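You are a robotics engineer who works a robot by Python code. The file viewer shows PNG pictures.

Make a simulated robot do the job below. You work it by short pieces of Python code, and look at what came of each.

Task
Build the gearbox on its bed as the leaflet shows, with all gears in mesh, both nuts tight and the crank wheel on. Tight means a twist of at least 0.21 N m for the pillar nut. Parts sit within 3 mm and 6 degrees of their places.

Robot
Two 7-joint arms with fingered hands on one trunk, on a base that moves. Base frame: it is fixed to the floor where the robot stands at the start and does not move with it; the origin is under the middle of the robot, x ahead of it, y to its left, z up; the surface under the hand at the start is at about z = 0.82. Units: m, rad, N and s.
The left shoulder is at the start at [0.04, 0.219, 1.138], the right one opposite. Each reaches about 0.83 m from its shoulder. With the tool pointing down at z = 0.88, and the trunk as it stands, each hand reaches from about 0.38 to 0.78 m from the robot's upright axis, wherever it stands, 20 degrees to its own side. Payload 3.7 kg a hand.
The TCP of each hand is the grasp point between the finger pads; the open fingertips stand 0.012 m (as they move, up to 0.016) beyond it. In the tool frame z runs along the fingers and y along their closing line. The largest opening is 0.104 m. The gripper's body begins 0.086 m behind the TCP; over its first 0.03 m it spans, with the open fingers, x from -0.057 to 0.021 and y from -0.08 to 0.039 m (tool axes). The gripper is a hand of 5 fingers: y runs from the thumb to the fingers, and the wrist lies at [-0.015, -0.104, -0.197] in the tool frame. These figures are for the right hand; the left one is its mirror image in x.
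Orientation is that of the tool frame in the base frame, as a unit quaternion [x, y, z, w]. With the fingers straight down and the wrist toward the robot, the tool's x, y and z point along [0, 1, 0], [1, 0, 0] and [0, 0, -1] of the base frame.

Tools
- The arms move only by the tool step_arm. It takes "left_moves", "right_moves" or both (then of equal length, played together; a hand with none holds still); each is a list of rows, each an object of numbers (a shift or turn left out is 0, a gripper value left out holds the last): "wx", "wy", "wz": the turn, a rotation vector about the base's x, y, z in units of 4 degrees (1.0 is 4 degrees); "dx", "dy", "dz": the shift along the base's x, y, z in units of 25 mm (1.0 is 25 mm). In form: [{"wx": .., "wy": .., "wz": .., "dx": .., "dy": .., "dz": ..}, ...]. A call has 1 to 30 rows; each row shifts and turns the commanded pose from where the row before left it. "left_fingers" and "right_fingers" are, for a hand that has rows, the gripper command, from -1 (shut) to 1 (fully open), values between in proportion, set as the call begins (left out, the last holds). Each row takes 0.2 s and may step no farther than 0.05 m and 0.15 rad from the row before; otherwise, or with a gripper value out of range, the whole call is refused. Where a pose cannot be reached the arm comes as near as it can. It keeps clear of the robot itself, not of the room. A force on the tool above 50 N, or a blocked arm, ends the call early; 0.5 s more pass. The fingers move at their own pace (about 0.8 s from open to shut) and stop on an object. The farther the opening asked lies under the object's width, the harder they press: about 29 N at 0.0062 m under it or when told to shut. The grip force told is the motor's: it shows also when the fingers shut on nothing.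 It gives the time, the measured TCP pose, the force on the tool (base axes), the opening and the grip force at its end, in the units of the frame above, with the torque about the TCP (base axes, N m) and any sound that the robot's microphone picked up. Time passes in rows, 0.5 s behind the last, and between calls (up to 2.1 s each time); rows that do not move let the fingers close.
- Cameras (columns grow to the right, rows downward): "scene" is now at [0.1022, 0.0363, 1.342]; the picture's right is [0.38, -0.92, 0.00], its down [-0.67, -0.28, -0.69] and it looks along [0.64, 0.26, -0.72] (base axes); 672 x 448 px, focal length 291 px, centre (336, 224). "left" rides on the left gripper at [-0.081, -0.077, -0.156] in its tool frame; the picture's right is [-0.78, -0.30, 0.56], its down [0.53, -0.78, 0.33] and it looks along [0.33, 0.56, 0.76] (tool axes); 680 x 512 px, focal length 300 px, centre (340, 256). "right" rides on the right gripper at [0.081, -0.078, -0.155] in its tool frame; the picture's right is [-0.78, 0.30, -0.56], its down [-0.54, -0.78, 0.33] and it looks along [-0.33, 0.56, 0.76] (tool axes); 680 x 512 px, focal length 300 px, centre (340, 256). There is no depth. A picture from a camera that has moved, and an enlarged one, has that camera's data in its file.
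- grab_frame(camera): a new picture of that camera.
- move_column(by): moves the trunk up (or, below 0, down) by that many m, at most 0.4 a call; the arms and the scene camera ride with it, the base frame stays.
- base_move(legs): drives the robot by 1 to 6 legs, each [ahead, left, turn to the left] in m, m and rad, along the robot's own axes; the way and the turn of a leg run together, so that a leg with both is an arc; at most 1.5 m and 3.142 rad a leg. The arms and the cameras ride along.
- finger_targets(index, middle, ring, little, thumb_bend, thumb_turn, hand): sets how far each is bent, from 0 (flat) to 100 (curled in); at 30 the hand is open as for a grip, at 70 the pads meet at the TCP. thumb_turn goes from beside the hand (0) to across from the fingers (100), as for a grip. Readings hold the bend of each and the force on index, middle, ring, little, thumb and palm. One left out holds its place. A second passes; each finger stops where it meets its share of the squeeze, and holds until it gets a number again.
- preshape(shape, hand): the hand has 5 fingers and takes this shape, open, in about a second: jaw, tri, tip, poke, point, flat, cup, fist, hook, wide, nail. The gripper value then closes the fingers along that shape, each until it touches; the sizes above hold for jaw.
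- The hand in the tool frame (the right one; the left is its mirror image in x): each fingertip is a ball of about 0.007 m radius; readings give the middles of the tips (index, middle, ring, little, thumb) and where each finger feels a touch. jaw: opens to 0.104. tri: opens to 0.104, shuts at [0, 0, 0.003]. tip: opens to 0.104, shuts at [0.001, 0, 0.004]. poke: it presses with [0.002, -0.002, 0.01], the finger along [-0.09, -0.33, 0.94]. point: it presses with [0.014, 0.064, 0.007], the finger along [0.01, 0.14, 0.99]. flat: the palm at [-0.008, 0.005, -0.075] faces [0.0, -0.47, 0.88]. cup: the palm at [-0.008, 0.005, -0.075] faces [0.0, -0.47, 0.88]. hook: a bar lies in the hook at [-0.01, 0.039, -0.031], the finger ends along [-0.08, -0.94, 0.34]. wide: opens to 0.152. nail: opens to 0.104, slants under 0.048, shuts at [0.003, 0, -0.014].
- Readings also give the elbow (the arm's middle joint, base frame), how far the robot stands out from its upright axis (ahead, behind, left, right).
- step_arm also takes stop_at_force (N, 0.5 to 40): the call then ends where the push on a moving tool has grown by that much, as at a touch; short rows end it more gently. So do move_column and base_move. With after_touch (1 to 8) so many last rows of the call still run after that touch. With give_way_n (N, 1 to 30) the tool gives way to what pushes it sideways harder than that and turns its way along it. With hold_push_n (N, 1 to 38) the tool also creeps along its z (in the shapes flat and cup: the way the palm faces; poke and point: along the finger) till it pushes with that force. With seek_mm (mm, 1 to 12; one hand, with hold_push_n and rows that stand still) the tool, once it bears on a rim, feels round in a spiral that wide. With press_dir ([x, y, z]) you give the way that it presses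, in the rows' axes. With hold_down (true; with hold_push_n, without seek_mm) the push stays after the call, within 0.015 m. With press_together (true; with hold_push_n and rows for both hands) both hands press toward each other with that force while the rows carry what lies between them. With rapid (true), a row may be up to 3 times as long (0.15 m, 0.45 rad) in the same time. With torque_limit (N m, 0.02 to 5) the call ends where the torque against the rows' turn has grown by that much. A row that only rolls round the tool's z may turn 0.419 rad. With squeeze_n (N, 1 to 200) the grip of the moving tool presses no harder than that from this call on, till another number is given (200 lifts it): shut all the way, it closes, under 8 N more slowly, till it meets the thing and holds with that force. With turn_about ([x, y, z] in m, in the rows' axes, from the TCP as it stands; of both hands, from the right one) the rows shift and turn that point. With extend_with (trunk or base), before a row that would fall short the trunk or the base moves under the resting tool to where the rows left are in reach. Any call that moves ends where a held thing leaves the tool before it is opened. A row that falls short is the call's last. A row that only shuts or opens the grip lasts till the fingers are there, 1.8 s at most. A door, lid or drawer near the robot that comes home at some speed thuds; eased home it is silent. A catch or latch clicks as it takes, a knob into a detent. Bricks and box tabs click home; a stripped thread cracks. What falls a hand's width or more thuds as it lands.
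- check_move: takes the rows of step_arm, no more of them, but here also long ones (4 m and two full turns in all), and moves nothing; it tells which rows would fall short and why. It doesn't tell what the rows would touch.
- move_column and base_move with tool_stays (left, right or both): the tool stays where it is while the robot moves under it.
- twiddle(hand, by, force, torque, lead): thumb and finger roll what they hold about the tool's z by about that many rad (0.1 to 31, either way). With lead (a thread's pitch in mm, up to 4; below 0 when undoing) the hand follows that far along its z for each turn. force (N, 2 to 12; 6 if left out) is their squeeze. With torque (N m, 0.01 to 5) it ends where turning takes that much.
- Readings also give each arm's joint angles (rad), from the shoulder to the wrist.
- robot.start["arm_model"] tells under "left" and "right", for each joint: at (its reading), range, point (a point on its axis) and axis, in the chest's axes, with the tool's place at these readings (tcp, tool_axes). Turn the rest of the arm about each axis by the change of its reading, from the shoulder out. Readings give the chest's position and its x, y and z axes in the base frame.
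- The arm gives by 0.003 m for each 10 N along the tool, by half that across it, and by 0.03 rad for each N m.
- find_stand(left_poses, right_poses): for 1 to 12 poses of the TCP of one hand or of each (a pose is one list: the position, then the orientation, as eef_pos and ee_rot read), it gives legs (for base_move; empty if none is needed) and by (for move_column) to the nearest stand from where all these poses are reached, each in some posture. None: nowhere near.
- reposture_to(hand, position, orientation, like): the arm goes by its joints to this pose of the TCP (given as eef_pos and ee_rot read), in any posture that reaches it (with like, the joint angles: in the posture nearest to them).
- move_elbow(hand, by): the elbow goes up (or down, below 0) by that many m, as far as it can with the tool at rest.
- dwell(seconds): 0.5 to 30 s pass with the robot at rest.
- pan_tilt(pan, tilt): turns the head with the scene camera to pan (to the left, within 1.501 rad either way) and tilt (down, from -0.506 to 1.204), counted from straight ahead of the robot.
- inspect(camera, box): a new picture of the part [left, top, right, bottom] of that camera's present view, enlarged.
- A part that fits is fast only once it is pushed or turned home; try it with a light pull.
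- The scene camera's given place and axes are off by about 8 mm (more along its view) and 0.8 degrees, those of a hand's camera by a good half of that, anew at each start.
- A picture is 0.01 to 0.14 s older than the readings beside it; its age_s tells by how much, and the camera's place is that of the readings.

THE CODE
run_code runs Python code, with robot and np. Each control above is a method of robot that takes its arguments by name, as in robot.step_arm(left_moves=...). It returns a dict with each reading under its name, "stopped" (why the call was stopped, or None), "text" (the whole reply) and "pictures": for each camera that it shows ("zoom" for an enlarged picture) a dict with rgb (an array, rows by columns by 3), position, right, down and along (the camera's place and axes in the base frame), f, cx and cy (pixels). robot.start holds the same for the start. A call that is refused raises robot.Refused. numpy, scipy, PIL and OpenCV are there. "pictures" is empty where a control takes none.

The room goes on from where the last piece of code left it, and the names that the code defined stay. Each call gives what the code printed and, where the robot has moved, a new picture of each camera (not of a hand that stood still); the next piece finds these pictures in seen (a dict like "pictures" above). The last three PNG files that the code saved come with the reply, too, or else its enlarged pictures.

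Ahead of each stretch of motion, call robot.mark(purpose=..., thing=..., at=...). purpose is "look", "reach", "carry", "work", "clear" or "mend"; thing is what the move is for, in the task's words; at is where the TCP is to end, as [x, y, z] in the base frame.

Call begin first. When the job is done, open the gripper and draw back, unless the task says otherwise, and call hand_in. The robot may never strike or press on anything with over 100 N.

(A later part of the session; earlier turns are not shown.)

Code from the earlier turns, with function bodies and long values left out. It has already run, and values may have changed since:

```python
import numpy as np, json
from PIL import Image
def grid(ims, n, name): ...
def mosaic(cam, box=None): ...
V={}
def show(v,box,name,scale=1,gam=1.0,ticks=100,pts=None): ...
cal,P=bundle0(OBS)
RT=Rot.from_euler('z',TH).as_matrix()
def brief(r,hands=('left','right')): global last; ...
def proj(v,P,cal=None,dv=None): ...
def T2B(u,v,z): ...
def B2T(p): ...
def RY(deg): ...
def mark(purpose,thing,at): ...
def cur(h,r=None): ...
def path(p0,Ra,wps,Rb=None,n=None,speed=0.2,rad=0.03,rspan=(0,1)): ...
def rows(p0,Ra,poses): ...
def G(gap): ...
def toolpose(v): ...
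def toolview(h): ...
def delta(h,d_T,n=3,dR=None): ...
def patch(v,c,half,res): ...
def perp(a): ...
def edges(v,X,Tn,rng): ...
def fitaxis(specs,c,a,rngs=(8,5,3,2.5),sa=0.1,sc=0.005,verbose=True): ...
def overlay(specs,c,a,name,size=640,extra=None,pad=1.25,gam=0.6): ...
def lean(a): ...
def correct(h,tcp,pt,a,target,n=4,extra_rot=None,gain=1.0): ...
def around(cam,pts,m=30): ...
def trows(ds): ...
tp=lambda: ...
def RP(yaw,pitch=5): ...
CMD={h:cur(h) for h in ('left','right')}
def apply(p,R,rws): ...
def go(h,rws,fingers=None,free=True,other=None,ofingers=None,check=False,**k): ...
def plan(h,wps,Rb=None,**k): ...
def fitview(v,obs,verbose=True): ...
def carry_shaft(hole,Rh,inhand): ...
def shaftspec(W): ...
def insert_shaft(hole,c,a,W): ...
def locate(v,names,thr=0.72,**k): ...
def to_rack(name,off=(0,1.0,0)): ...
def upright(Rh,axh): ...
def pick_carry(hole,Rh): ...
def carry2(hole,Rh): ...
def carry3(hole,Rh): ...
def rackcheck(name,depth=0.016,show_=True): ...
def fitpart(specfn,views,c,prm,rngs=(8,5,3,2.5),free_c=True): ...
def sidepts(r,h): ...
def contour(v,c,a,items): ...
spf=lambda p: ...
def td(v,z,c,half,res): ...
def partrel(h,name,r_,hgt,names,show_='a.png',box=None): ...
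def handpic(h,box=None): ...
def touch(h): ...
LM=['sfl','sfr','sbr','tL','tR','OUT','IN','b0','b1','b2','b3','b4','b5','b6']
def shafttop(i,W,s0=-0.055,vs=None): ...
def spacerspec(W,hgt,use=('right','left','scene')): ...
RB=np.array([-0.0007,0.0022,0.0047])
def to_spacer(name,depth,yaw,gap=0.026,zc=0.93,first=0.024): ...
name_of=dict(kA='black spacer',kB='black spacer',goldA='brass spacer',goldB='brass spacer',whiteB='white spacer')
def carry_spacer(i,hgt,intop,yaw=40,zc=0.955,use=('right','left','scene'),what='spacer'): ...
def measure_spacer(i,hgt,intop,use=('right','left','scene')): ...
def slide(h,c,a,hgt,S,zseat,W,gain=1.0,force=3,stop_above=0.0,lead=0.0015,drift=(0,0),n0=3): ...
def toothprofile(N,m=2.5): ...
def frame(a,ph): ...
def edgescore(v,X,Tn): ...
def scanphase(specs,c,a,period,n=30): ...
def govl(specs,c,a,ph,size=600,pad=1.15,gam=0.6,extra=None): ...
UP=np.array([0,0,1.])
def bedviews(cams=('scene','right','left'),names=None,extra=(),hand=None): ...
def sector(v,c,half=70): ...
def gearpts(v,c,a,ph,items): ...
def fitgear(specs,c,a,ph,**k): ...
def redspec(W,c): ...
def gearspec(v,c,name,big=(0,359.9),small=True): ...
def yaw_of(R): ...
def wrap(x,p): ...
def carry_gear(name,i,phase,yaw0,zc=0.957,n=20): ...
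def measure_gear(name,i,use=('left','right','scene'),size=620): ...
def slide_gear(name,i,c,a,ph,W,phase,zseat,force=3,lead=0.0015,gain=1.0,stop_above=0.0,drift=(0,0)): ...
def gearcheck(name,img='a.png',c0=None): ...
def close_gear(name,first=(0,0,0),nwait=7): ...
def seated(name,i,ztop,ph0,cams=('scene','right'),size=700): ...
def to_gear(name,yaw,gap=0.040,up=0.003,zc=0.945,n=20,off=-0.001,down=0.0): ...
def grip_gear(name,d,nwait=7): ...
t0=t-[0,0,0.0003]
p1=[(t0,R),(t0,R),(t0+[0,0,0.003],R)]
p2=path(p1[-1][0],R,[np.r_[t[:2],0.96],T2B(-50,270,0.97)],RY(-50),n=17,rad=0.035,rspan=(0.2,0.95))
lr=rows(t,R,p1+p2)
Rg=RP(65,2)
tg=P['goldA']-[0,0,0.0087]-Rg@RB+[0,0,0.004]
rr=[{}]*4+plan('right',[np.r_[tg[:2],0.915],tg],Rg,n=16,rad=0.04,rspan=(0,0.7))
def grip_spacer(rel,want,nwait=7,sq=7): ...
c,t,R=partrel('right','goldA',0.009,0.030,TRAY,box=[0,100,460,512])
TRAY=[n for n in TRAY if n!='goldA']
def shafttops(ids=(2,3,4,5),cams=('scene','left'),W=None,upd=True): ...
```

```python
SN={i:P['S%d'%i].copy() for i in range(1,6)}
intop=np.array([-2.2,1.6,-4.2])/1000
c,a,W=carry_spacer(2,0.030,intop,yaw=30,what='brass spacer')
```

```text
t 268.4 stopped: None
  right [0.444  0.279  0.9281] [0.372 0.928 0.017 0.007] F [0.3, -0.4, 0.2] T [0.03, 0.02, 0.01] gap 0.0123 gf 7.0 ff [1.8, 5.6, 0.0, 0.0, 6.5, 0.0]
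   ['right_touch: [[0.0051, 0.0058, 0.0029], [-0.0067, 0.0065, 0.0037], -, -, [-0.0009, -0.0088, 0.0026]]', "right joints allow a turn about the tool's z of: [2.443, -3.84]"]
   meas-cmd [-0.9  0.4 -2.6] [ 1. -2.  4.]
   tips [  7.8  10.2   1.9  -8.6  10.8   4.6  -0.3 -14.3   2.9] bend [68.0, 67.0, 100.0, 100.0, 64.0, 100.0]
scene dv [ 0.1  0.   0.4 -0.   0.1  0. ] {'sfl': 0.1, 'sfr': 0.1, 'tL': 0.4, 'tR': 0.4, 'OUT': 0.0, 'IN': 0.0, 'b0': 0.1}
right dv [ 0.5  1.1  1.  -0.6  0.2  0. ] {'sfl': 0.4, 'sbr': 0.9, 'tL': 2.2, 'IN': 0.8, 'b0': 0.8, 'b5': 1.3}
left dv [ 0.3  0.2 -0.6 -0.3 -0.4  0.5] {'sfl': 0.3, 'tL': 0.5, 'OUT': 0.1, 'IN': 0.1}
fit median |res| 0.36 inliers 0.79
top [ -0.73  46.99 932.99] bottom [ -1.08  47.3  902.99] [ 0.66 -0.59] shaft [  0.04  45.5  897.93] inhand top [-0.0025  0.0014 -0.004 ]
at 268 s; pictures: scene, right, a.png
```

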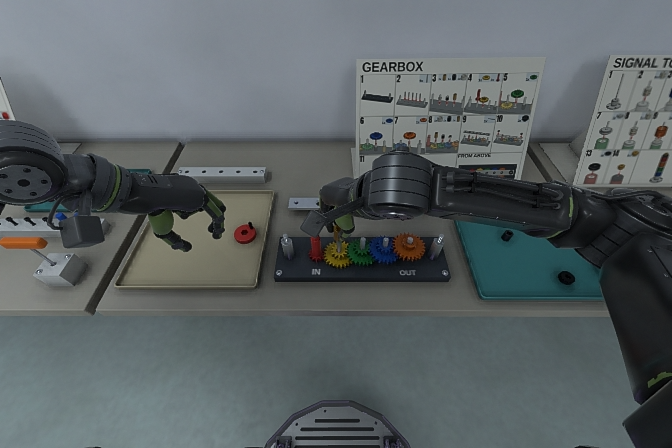

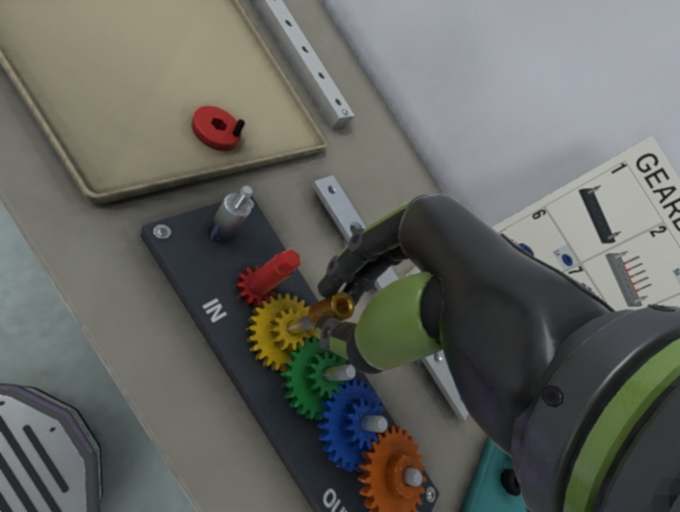

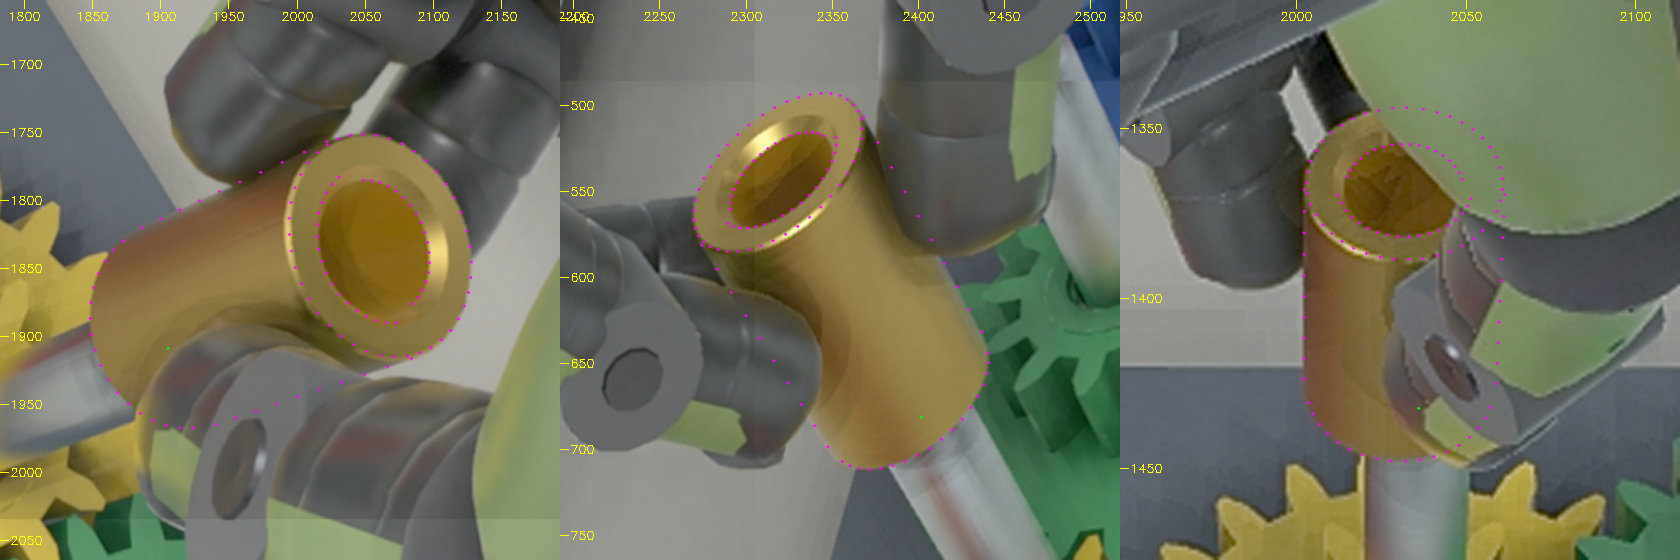

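```python
mark('carry','brass spacer down shaft 2',np.r_[SN[2][:2],0.884])
r=slide('right',c,a,0.030,SN[2],0.8579,W,gain=0.7,drift=(0.5,0))
c,a,W=measure_spacer(2,0.030,np.array([-2.5,1.4,-4.0])/1000)
```

```text
t 271.8 stopped: None
  right [0.4477 0.2779 0.8848] [0.372 0.928 0.015 0.014] F [-0.1, -1.4, 0.1] T [0.04, 0.01, -0.01] gap 0.0102 gf 7.3 ff [1.2, 5.0, 0.0, 0.1, 6.1, 0.1]
   ['right_touch: [[0.0057, 0.0058, 0.0041], [-0.0077, 0.0072, 0.0043], -, -, [-0.0006, -0.0093, 0.0034]]', "right joints allow a turn about the tool's z of: [1.92, -3.84]"]
   meas-cmd [ 1.3 -0.2  0.3] [-4. -2.  2.]
   tips [  8.8  10.1   4.2  -8.6  10.8   4.6  -0.1 -14.9   3.1] bend [67.0, 67.0, 100.0, 100.0, 65.0, 100.0]
scene dv [ 0.1  0.   0.3 -0.   0.1 -0. ] {'sfl': 0.1, 'sfr': 0.1, 'tL': 0.5, 'OUT': 0.1, 'IN': 0.2, 'b0': 0.1, 'b1': 0.2}
right dv [ 0.8 -0.3 -1.7 -0.4  0.3  0.1] {'sfl': 0.1, 'tL': 1.1, 'IN': 2.1, 'b0': 1.5, 'b1': 4.5}
left dv [ 0.4  0.2 -0.7 -0.3 -0.4  0.4] {'sfl': 0.2, 'tL': 0.6, 'OUT': 0.1, 'IN': 0.1}
fit median |res| 0.57 inliers 0.74
top [  1.07  44.28 887.82] bottom [  0.59  45.1  857.84] [ 0.92 -1.55] shaft [  0.04  45.5  897.93] inhand top [-0.0029  0.0015 -0.0026]
at 272 s; pictures: scene, right, a.png
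```

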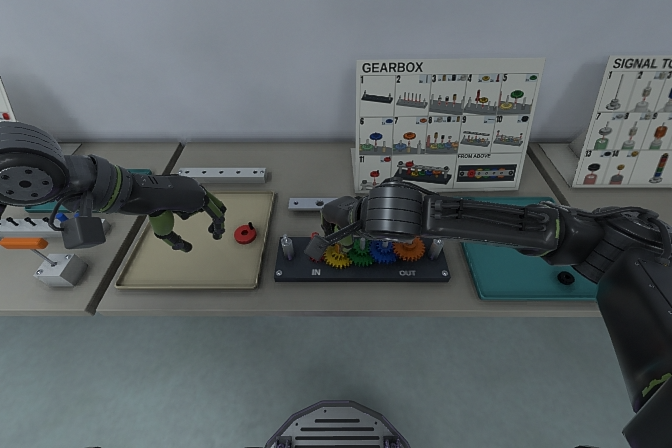

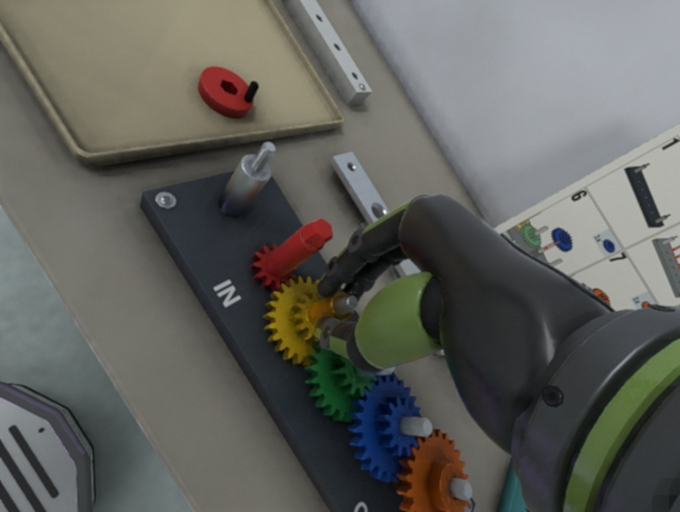

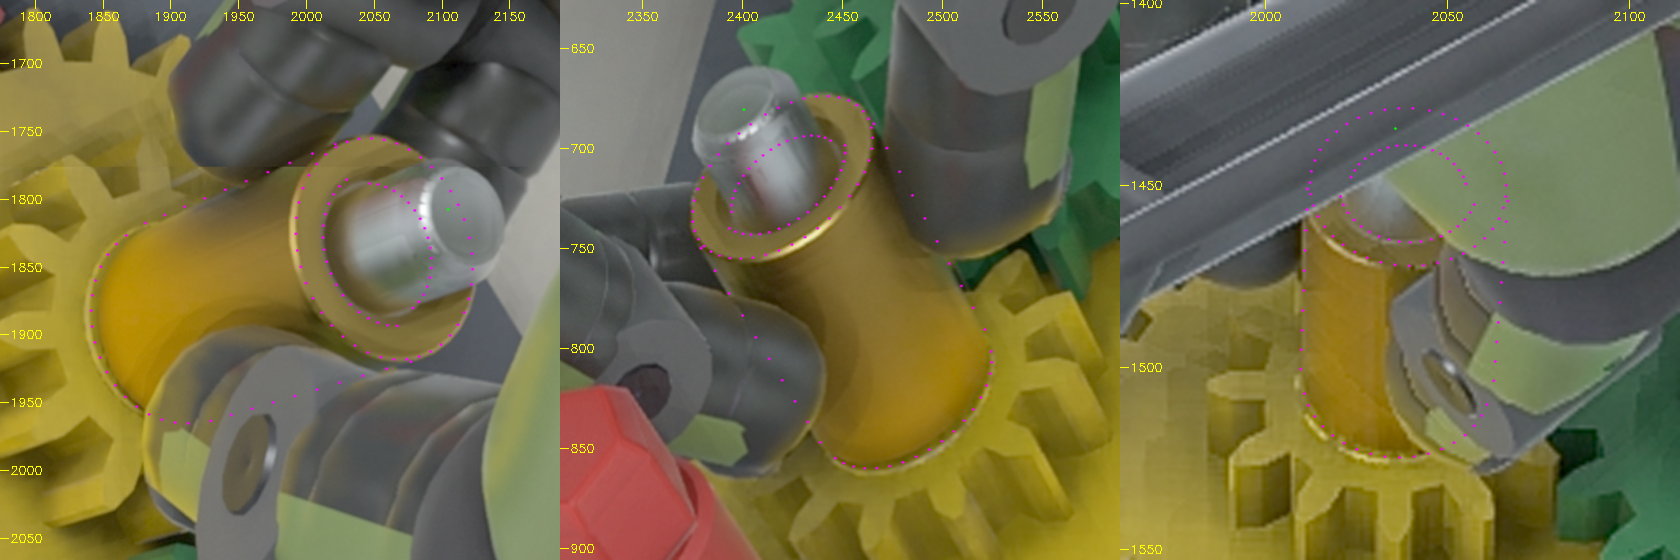

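```python
def to_spacer(name,depth,yaw,gap=0.027,zc=0.94,first=(0,0,0),up=0.002,n=20):
    t,R=CMD['right']; Rg=RP(yaw,2); tg=P[name]-[0,0,depth]-Rg@RB+[0,0,up]
    mark('reach',name_of[name],tg)
    t1=t+RT@np.array(first)/1000
    p1=[(t1,R),(t1,R)]
    p2=path(t1,R,[np.r_[t1[:2],zc+0.005],np.r_[tg[:2],zc],tg],Rg,n=n,rad=0.025,rspan=(0.2,0.85))
    r=go('right',rows(t,R,p1+p2),fingers=G(gap),check=True); touch('right')
    return Rg
to_spacer('kA',0.0063,48,first=(-0.7,0.8,0))
c,t,R=partrel('right','kA',0.009,0.020,TRAY,box=[0,100,460,512])
```

```text
t 277.3 stopped: None
  right [ 0.6058 -0.0668  0.8431] [0.226 0.974 0.016 0.003] F [-0.6, -0.8, 0.1] T [-0.03, 0.02, -0.03] gap 0.0276 gf 0.0 ff [0.0, 0.0, 0.0, 0.0, 0.0, 0.0]
   ["right joints allow a turn about the tool's z of: [3.316, -2.269]"]
   meas-cmd [ 1.1 -1.5  1.1] [-1.  3. -4.]
   tips [  9.3  19.5   3.7  -8.2  21.6   3.9  -0.8 -22.5   2.6] bend [60.0, 60.0, 95.0, 96.0, 60.0, 100.0]
right dv [ 0.4  0.2  0.7 -0.9  0.8  0.3] {'b6': 0.1}
part-P [0.5 1.  0. ] top rel [-0.7  2.6  2.1] tcp [  55.46 -327.63  843.74]
at 277 s; pictures: scene, right, a.png
```

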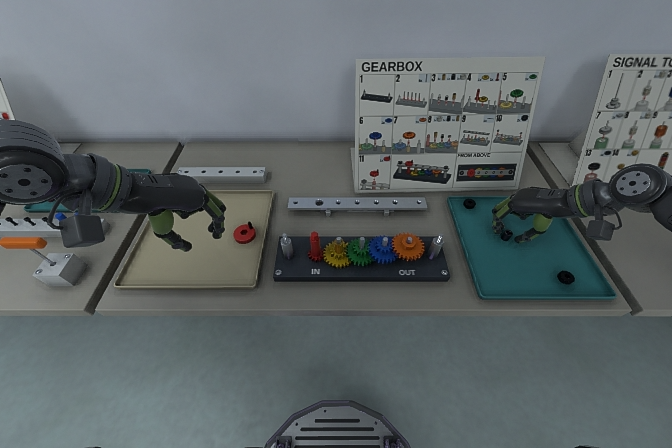

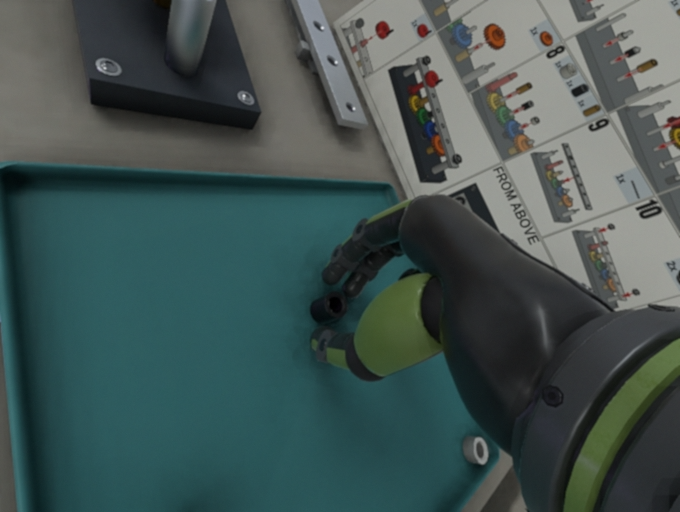

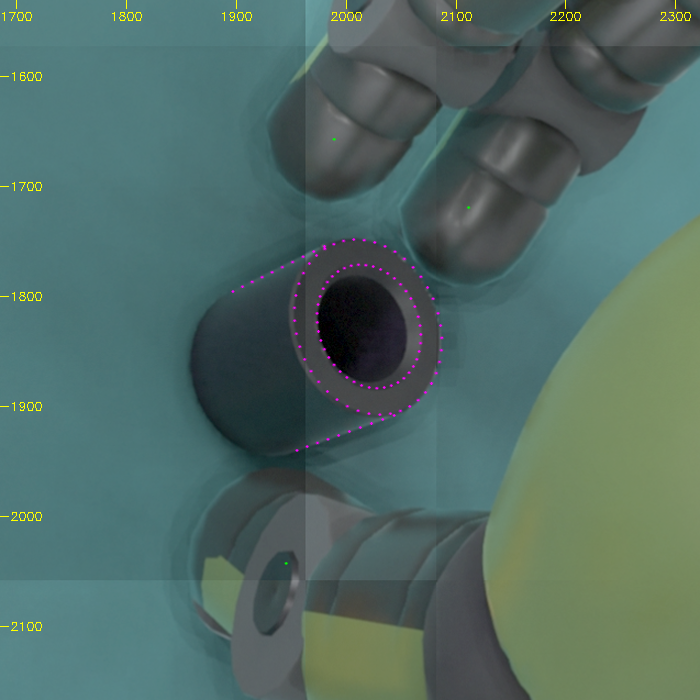

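```python
grip_spacer((-0.7,2.6,1.8),(-1.0,2.2,-1.6),nwait=5)
c,t,R=partrel('right','kA',0.009,0.020,TRAY,box=[0,100,460,512])
```

```text
move [ 0.1213  0.5847 -3.3843]
t 278.0 stopped: None
  right [ 0.6054 -0.0642  0.838 ] [0.226 0.974 0.015 0.003] F [-0.3, 0.6, 0.7] T [0.01, 0.0, -0.05] gap 0.0276 gf 0.0 ff [0.0, 0.1, 0.0, 0.0, 0.0, 0.0]
   ["right joints allow a turn about the tool's z of: [3.316, -2.269]"]
   meas-cmd [ 0.9  1.1 -1.1] [-2.  3. -2.]
t 280.1 stopped: None
  right [ 0.6055 -0.0643  0.8382] [0.226 0.974 0.016 0.003] F [-0.7, 0.0, 0.3] T [0.01, 0.01, -0.01] gap 0.0106 gf 5.6 ff [2.5, 3.6, 0.1, 0.1, 5.0, 0.0]
   ['left_mean force: [-0.11, 0.01, -0.02]', 'right_mean force: [-0.13, 0.04, 0.01]', 'right_touch: [[0.0053, 0.0079, 0.0041], [-0.0061, 0.0081, 0.0035], -, -, [-0.0008, -0.0072, 0.0025]]', "right joints allow a turn about the tool's z of: [3.316, -2.269]"]
   meas-cmd [ 1.   1.  -0.9] [-0.  2. -2.]
   tips [  7.5  11.5   4.2  -9.1  12.9   4.5  -0.1 -12.7   3.1] bend [66.0, 65.0, 100.0, 100.0, 66.0, 100.0]
no landmarks right
part-P [0.7 0.3 0. ] top rel [-1.2  1.5 -2.3] tcp [  56.24 -327.13  839.29]
at 280 s; pictures: scene, right, a.png
```

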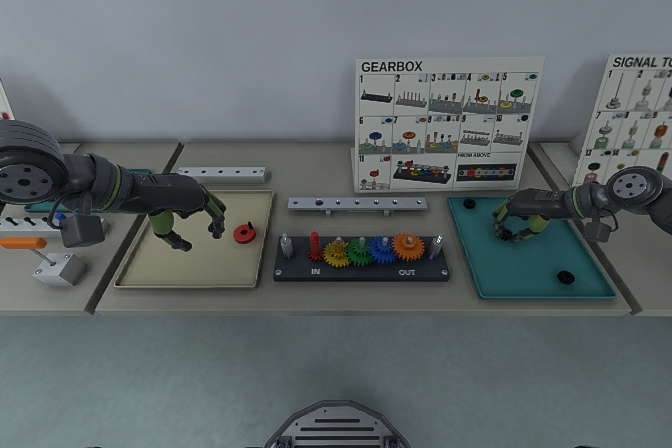

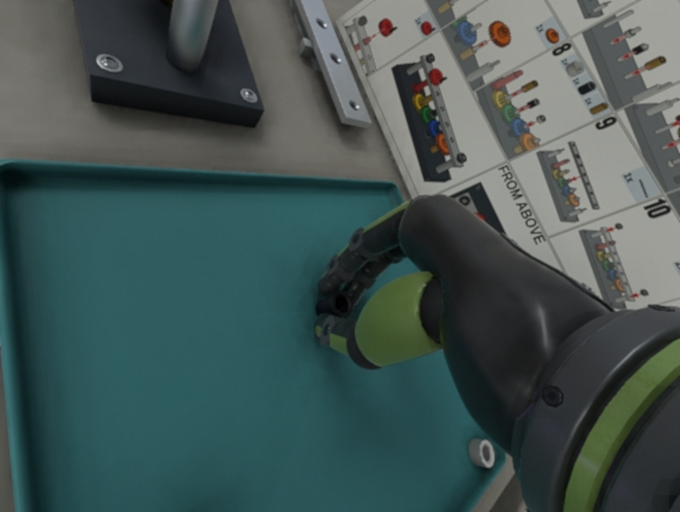

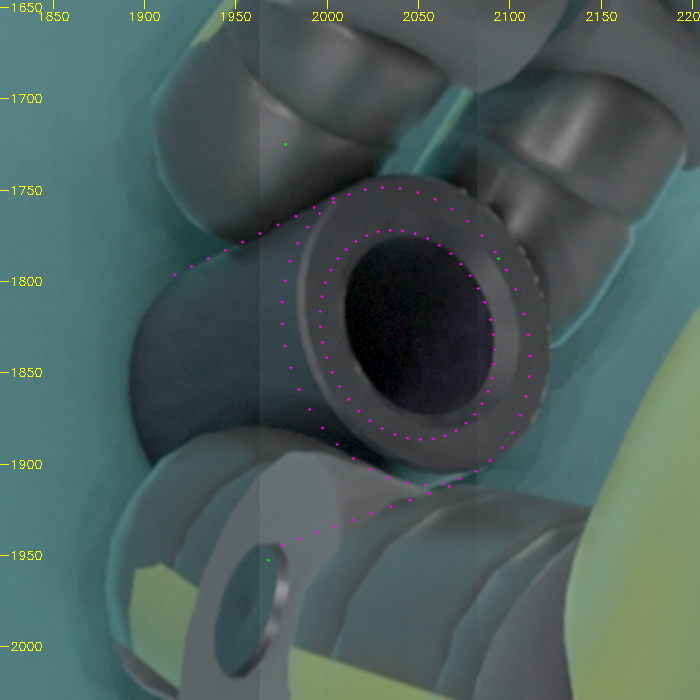

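```python
V['r5']=mosaic('right',[0,0,680,512]); locate(V['r5'],['sfr','sbr','b6','b5','whiteB'])
TRAY=[n for n in TRAY if n!='kA']
intop=np.array([-2.0,2.6,-2.2])/1000
c,a,W=carry_spacer(3,0.020,intop,yaw=32,what='black spacer')
```

```text
right dv [ 1.  -0.3  1.2 -1.2 -0.6  0.1] {'sbr': 3.0, 'b6': 4.4, 'b5': 0.2, 'whiteB': 0.5}
t 285.6 stopped: None
  right [0.4583 0.2362 0.9207] [0.357 0.934 0.018 0.007] F [-0.3, 0.3, 0.0] T [0.0, 0.0, -0.06] gap 0.0113 gf 7.0 ff [3.2, 4.0, 0.0, 0.0, 6.0, 0.0]
   ['right_touch: [[0.0052, 0.0073, 0.0043], [-0.0061, 0.0086, 0.0024], -, -, [0.0009, -0.0066, 0.0027]]', "right joints allow a turn about the tool's z of: [2.094, -3.665]"]
   meas-cmd [ 1.7  1.6 -1.9] [ 2. -3.  1.]
   tips [  8.5  10.9   4.2  -9.8  12.8   2.9   1.4 -12.6   3. ] bend [67.0, 66.0, 100.0, 100.0, 66.0, 100.0]
scene dv [ 0.   0.   0.4  0.   0.1 -0.1] {'sfl': 0.0, 'sfr': 0.1, 'tL': 0.3, 'tR': 0.9, 'OUT': 0.1, 'IN': 0.0, 'b0': 0.1, 'b1': 0.1, 'b2': 0.1}
right dv [ 1.4  1.9  0.9 -0.2  0.  -1.2] {'sfl': 0.6, 'sbr': 0.8, 'OUT': 0.8, 'IN': 0.4, 'b0': 0.5, 'b1': 1.6}
left dv [ 1.   0.2 -2.   0.   0.1  0.1] {'sfl': 0.2, 'tL': 0.2, 'OUT': 0.3, 'IN': 0.2}
fit median |res| 0.54 inliers 0.74
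top [  0.66   3.37 924.94] bottom [  0.7    3.34 904.94] [-0.11  0.08] shaft [  0.16   0.04 897.92] inhand top [-0.0017  0.0029 -0.003 ]
at 286 s; pictures: scene, right, a.png
```

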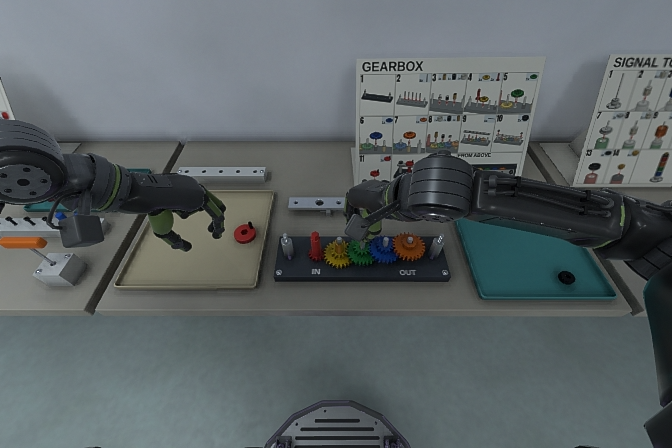

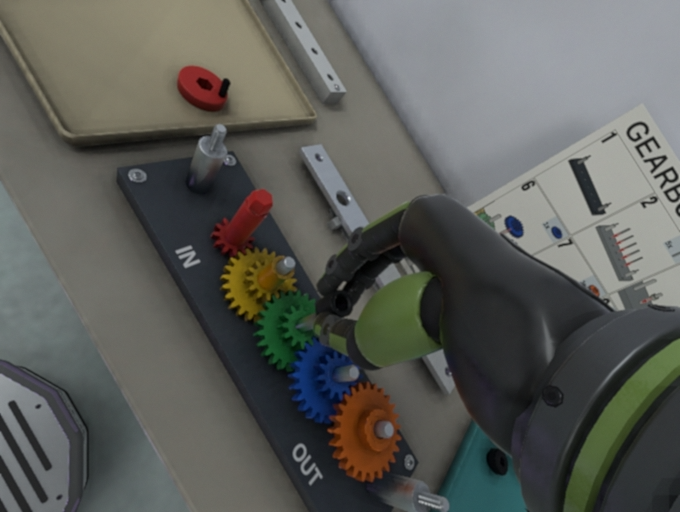

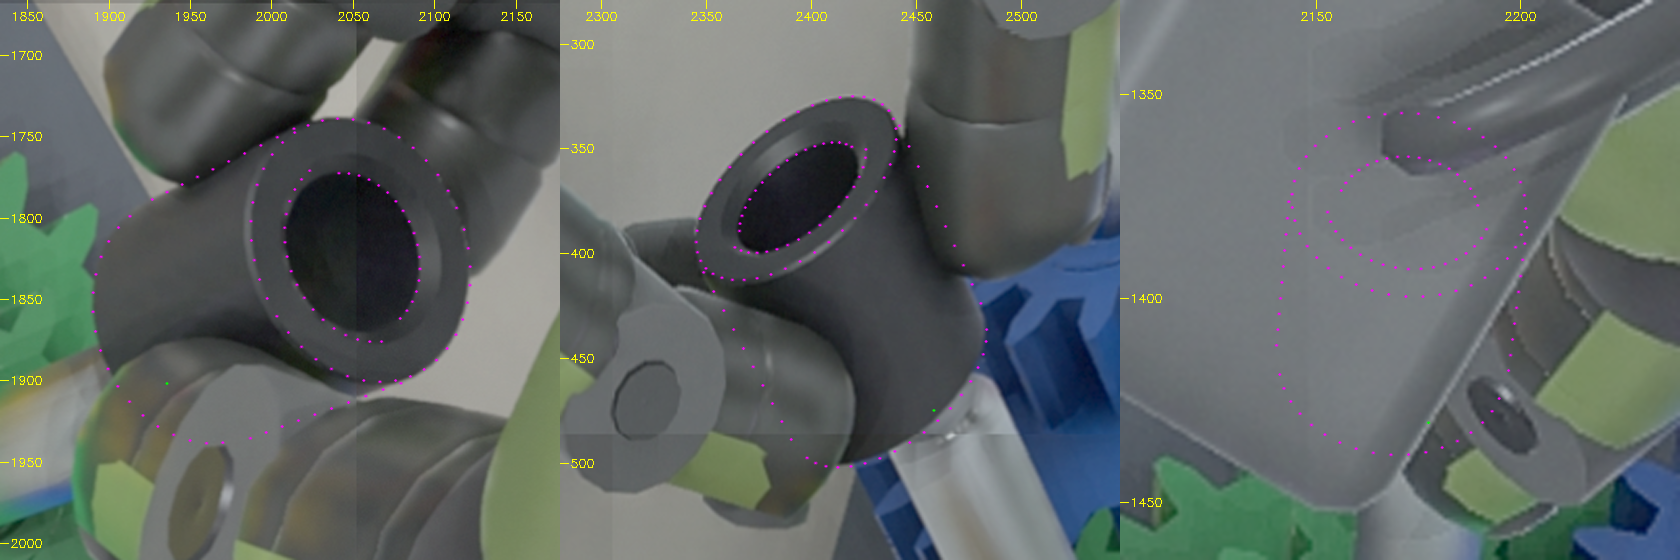

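```python
W=bedviews(names=LM+['S4','S5'] if 'S4' in P and False else LM,extra=[P['h5']+[0,0,0.09]])
t,R=toolpose(W['right'])
for use in (('right','left'),('right',),('left',)):
    sp=spacerspec(W,0.020,use); c_,a_=fitaxis(sp,t+R@intop,[0,0,1],rngs=(8,6,4,3,2.5),sa=0.05)
    print(use,'top',B2T(c_),'bottom',B2T(c_-a_*0.02),lean(a_),R.T@(c_-t)*1000)
    if len(use)==2: c,a=c_,a_; overlay(sp,c,a,'b.png',extra=[P['S3']],pad=1.6,size=560)
shafttops(ids=(2,4,5),cams=('right','left'),W=W,upd=False);
```

```text
scene dv [ 0.   0.   0.4  0.   0.1 -0.1] {'sfl': 0.0, 'sfr': 0.1, 'tL': 0.3, 'tR': 0.9, 'OUT': 0.1, 'IN': 0.0, 'b0': 0.1, 'b1': 0.1, 'b2': 0.1}
right dv [ 1.4  1.9  0.9 -0.2  0.  -1.2] {'sfl': 0.6, 'sbr': 0.8, 'OUT': 0.8, 'IN': 0.4, 'b0': 0.5, 'b1': 1.7}
left dv [ 1.   0.2 -2.   0.   0.1  0.1] {'sfl': 0.2, 'tL': 0.2, 'OUT': 0.3, 'IN': 0.1}
fit median |res| 0.47 inliers 0.87
('right', 'left') top [  0.67   3.41 924.96] bottom [  0.66   3.24 904.96] [0.03 0.47] [-1.7161  2.9042 -3.0203]
fit median |res| 0.33 inliers 0.82
('right',) top [  0.21   3.5  925.52] bottom [ -0.04   3.27 905.52] [0.71 0.65] [-1.3984  2.5837 -3.5909]
fit median |res| 0.32 inliers 0.92
('left',) top [  2.11   1.06 923.15] bottom [  2.47   0.77 903.15] [-1.03  0.81] [-4.4738  2.8133 -1.2049]
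2 [ -0.04  45.01 897.93] was [  0.04  45.5  897.93]
4 [ -1.1  -44.58 897.85] was [  0.05 -45.73 898.03]
5 [ -0.19 -91.47 897.43] was [  0.07 -91.25 898.07]
at 286 s; pictures: b.png, a.png
```

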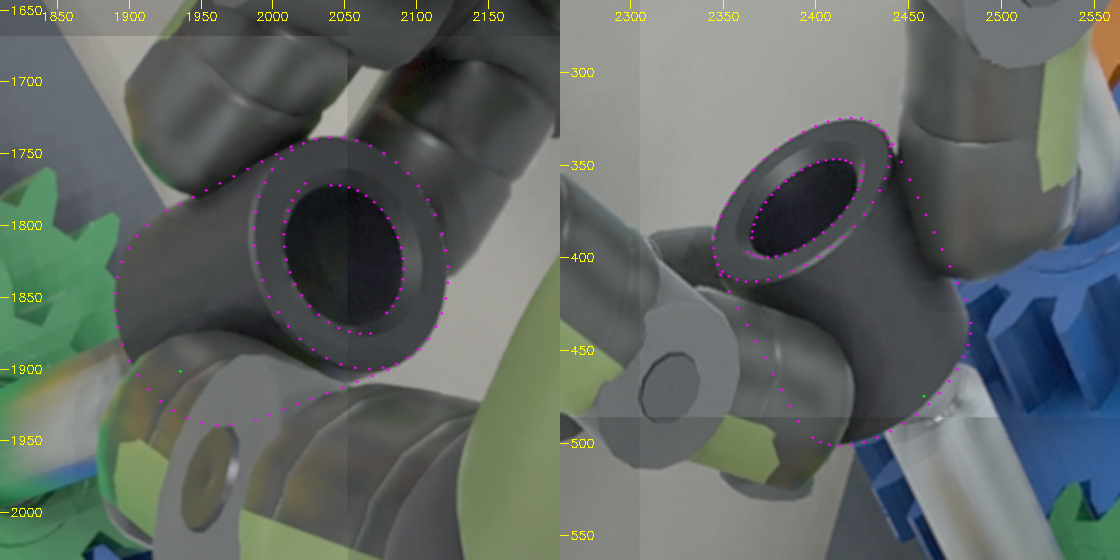

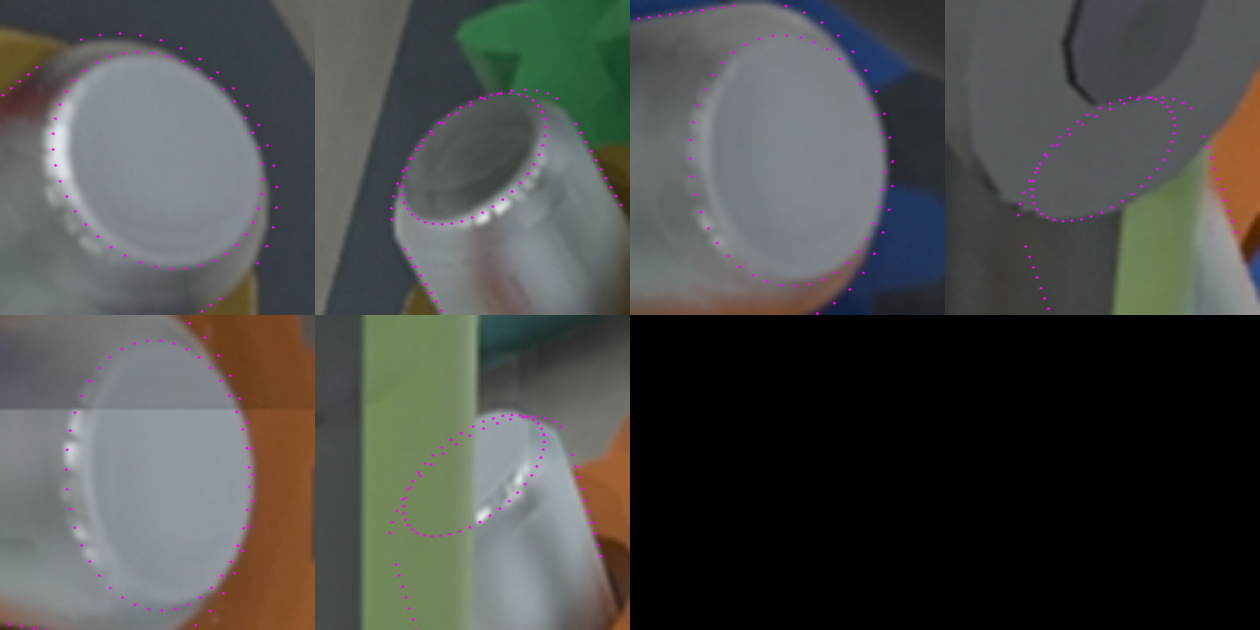

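```python
mark('carry','black spacer down shaft 3',np.r_[SN[3][:2],0.885])
r=slide('right',c,a,0.020,SN[3],0.8679,W,gain=0.5,drift=(0.2,0),n0=4)
c,a,W=measure_spacer(3,0.020,np.array([-1.7,2.9,-3.0])/1000,use=('right','left'))
```

```text
t 288.9 stopped: None
  right [0.4566 0.2307 0.8847] [0.357 0.934 0.018 0.007] F [-0.1, 0.7, 0.0] T [0.02, 0.04, -0.01] gap 0.0097 gf 7.2 ff [3.1, 4.6, 0.1, 0.0, 5.9, 0.0]
   ['right_touch: [[0.004, 0.0081, 0.0042], [-0.0063, 0.0089, 0.0046], -, -, [0.0002, -0.0065, 0.0031]]', "right joints allow a turn about the tool's z of: [1.92, -3.665]"]
   meas-cmd [-1.8 -0.6 -0.1] [-3. -2.  1.]
   tips [  8.5  10.9   4.2  -9.7  13.6   4.7   0.1 -13.7   3.5] bend [67.0, 66.0, 100.0, 100.0, 67.0, 100.0]
scene dv [-0.  -0.   0.4 -0.   0.1  0.1] {'sfl': 0.1, 'sfr': 0.5, 'tL': 0.3, 'tR': 6.3, 'OUT': 0.3, 'IN': 0.2, 'b0': 0.1, 'b1': 0.2, 'b2': 0.3}
right dv [ 1.2  1.  -0.   0.1 -0.6  0. ] {'sfl': 0.7, 'sbr': 0.9, 'tL': 0.5, 'OUT': 0.9, 'IN': 0.9, 'b0': 0.2, 'b1': 1.0}
left dv [ 1.1  0.2 -2.  -0.1  0.1  0.1] {'sfl': 0.2, 'tL': 0.3, 'OUT': 0.3, 'IN': 0.2}
fit median |res| 0.64 inliers 0.74
top [ -1.41  -2.29 888.05] bottom [ -1.    -1.44 868.07] [-1.19 -2.42] shaft [  0.16   0.04 897.92] inhand top [-0.0021  0.0029 -0.003 ]
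at 289 s; pictures: scene, right, a.png
```

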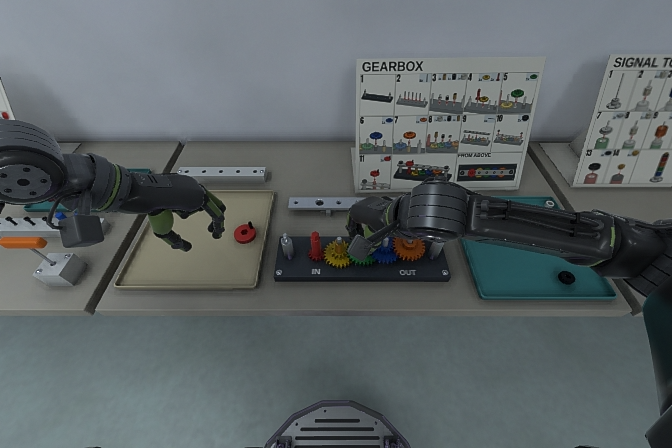

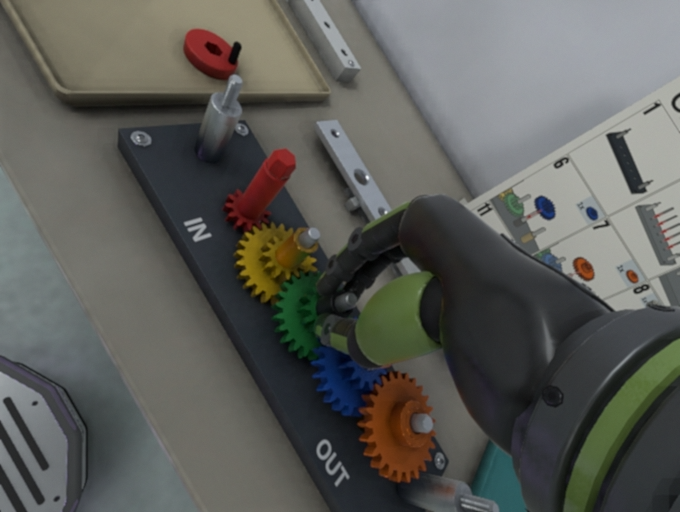

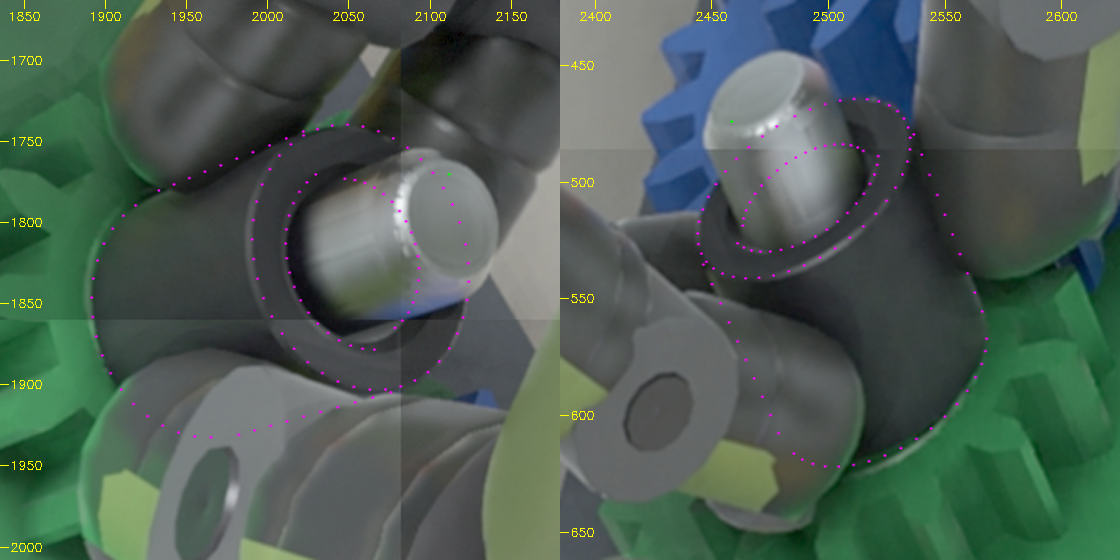

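```python
v=V['r5']; m=proj(v,P['whiteB'])
pts=[tuple(q) for q in proj(v,contour(v,P['whiteB'],UP,[('ring',.0088,0,'all')])[0])]
pts+=[(q[0],q[1],(0,255,0)) for q in proj(v,np.array([T2B(176.5,vv,0.832) for vv in np.arange(-480,-420,3)]+[T2B(uu,-480.5,0.832) for uu in np.arange(110,177,3)]))]
show(v,[m[0]-330,m[1]-330,m[0]+330,m[1]+330],'a.png',scale=1.3,gam=0.6,pts=pts)
s=mosaic('scene',[470,180,640,260]); locate(s,LM) if False else None
m=proj(s,P['whiteB']); show(s,[m[0]-200,m[1]-150,m[0]+200,m[1]+150],'b.png',scale=2,gam=0.7);
```

```text
at 289 s; pictures: a.png, b.png
```

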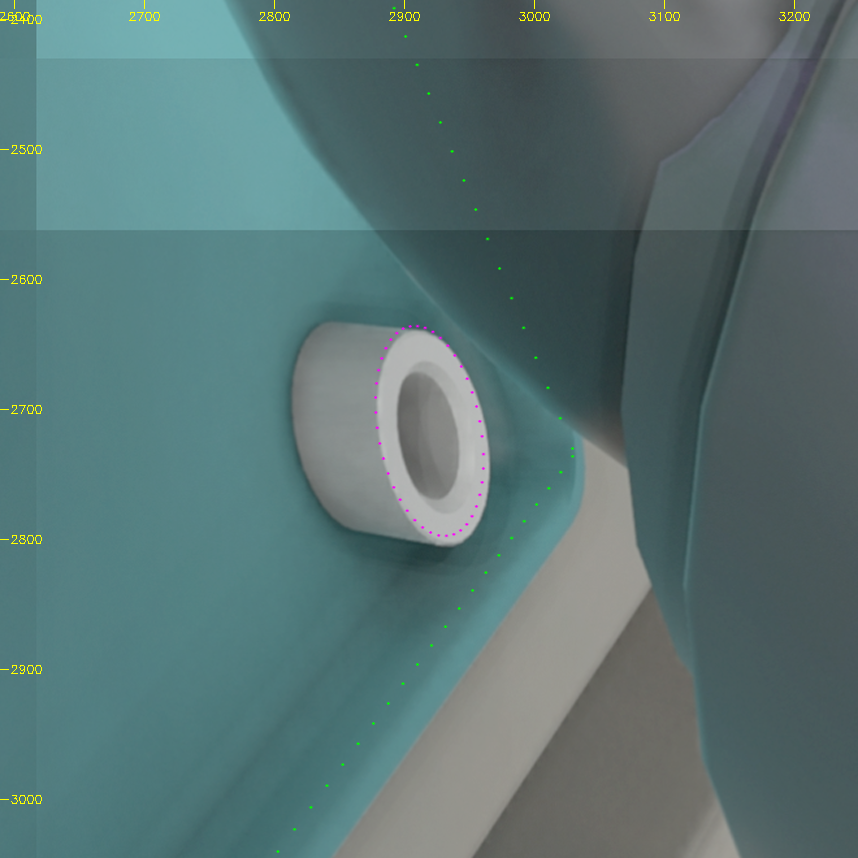

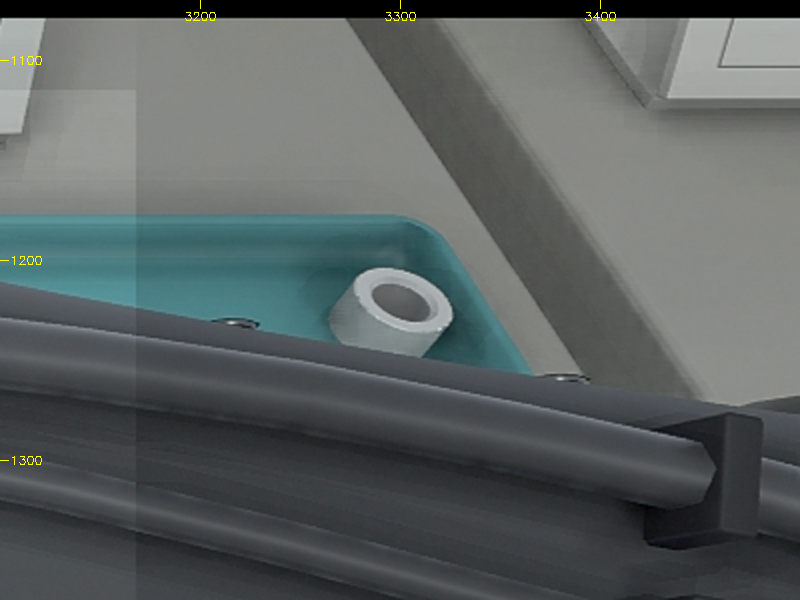

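```python
mark('carry','black spacer down shaft 3',CMD['right'][0]+RT@np.array([1.2,1.9,0])/1000)
r=go('right',trows([(1.2,1.9,0)]),free=False)
MB=np.array([-0.0087,0.0203,0.0119])   # bottom of the middle fingertip in the tool frame at gap 0.027
t,R=CMD['right']; Rg=RP(3,2); tg=P['whiteB']+[0,0,0.006]-Rg@MB
mark('reach','white spacer',tg)
p1=[(t,R),(t,R)]
p2=path(t,R,[np.r_[t[:2],0.945],np.r_[tg[:2]+RT[:2,:2]@np.array([-0.02,0.02]),0.93],tg+[0,0,0.03],tg],Rg,n=23,rad=0.03,rspan=(0.15,0.85))
print(robot.check_move(right_moves=rows(t,R,p1+p2))['text'][-600:])
```

```text
t 289.4 stopped: None
  right [0.4578 0.2325 0.886 ] [0.357 0.934 0.016 0.007] F [0.7, 0.6, -0.8] T [-0.02, 0.01, 0.02] gap 0.0108 gf 6.9 ff [3.0, 4.5, 0.0, 0.0, 6.2, 0.0]
   ['right_touch: [[0.0047, 0.0075, 0.0045], [-0.0056, 0.0086, 0.0025], -, -, [-0.0001, -0.0073, 0.0032]]', "right joints allow a turn about the tool's z of: [1.92, -3.665]"]
   meas-cmd [-1.4 -1.1  1.2] [-6.  1.  1.]
every row is in reach
right fingertips at the last pose, as now bent (base frame): [[0.722, -0.158, 0.846], [0.73, -0.174, 0.846], [0.717, -0.196, 0.916], [0.719, -0.208, 0.92], [0.703, -0.174, 0.846]]
at 289 s; pictures: scene
```

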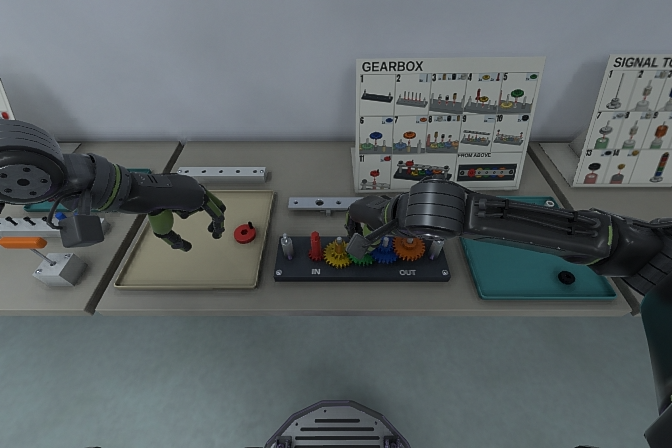

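```python
r=go('right',rows(t,R,p1+p2),fingers=G(0.027)); touch('right')
v=mosaic('right',[250,220,420,390]); v['dv']=np.zeros(6); t,R=toolpose(v)
sp=[(v,[('ring',.0088,0,'all'),('ring',.0088,-0.01,'near'),('sidef',.009,-.009,-.001),('ring',.0062,0,'near')])]
c,a=fitaxis(sp,P['whiteB'],UP,rngs=(14,10,6,4,3),sa=0.002,sc=0.003)
print(B2T(c),B2T(P['whiteB']),R.T@(c-t)*1000,B2T(t))
overlay(sp,c,a,'a.png',extra=[t+R@np.array(last['right_fingertips'][k]) for k in (0,1,4)]+[t+R@MB],pad=1.5,size=800)
```

```text
t 295.5 stopped: None
  right [ 0.7156 -0.172   0.8491] [0.579 0.815 0.012 0.009] F [-0.4, -0.4, -0.1] T [-0.01, 0.01, -0.02] gap 0.0282 gf 0.0 ff [0.0, 0.0, 0.0, 0.0, 0.1, 0.1]
   ["right joints allow a turn about the tool's z of: [2.269, -0.873]"]
   meas-cmd [-1.  -2.1 -0.3] [-1.  5.  2.]
   tips [  8.5  20.3   3.9  -9.3  21.9   4.1   0.4 -22.5   3.4] bend [60.0, 60.0, 95.0, 96.0, 59.0, 100.0]
fit median |res| 0.66 inliers 0.69
[ 154.64 -468.49  832.38] [ 154.85 -467.04  832.22] [-9.0769 21.6273 17.8642] [ 132.05 -460.65  849.63]
at 296 s; pictures: scene, right, a.png
```

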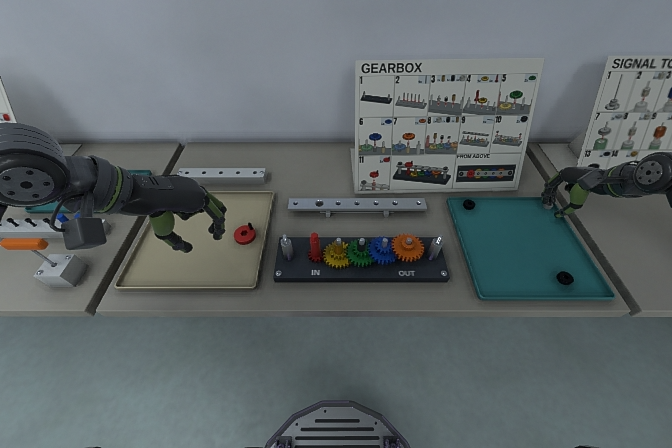

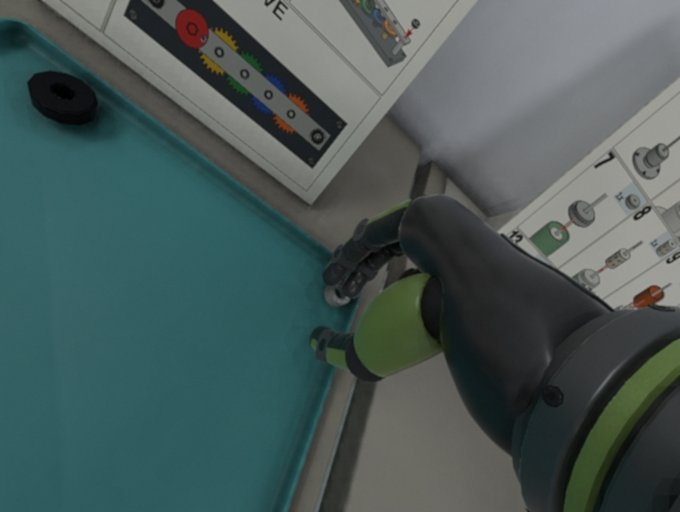

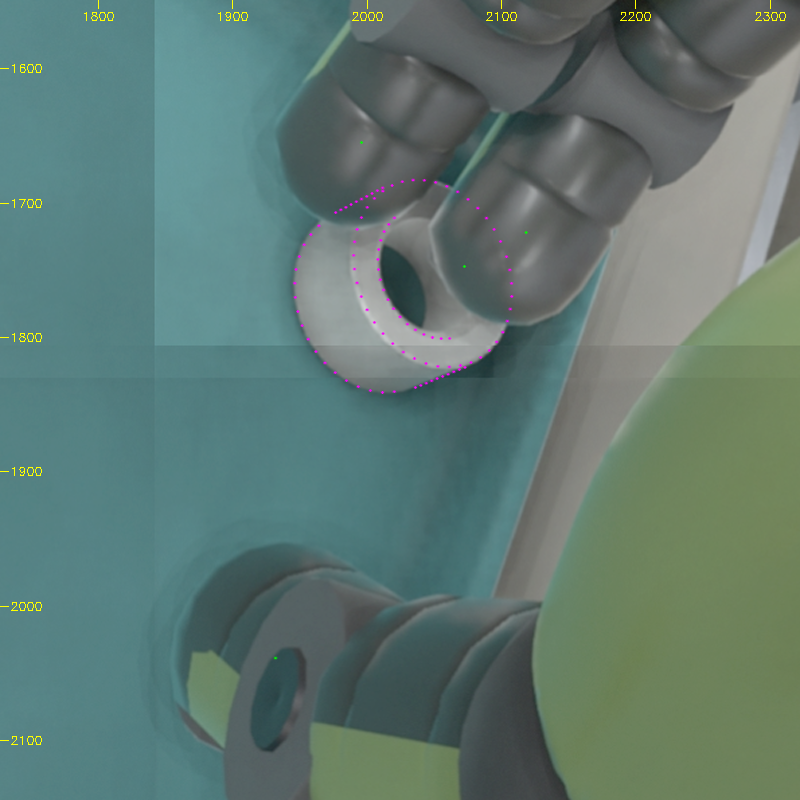

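```python
mark('work','white spacer (slide it out of the tray corner)',CMD['right'][0]+RT@np.array([-20,16,-9])/1000)
r=go('right',trows([(0.3,0,-3),(0,0,-2.5),(0,0,-2),(0,0,-1.5),(0,0,-1.2),(0,0,-1.0)]),free=False,stop_at_force=2); touch('right'); print(B2T(cur('right')[0]))
im=handpic('right'); Image.fromarray(im).save('a.png')
```

```text
t 297.2 stopped: stopped in row 6 (right hand): the force on the tool changed by as much as was asked; the commanded pose now lies on the row's line, as far along as the tool got
  right [ 0.7154 -0.1716  0.8411] [0.578 0.816 0.012 0.009] F [0.8, -0.5, -0.2] T [0.02, -0.03, 0.01] gap 0.028 gf 0.1 ff [0.0, 1.3, 0.1, 0.0, 0.0, 0.1]
   ['right_touch: [-, [-0.0095, 0.0222, 0.0091], -, -, -]', "right joints allow a turn about the tool's z of: [2.269, -0.873]", "stopped in row 6 (right hand): the force on the tool changed by as much as was asked; the commanded pose now lies on the row's line, as far along as the tool got"]
   tips [  8.5  20.3   3.9  -9.   20.5   3.8   0.4 -22.5   3.4] bend [60.0, 60.0, 95.0, 96.0, 59.0, 100.0]
[ 132.59 -461.06  841.1 ]
at 298 s; pictures: scene, right, a.png
```

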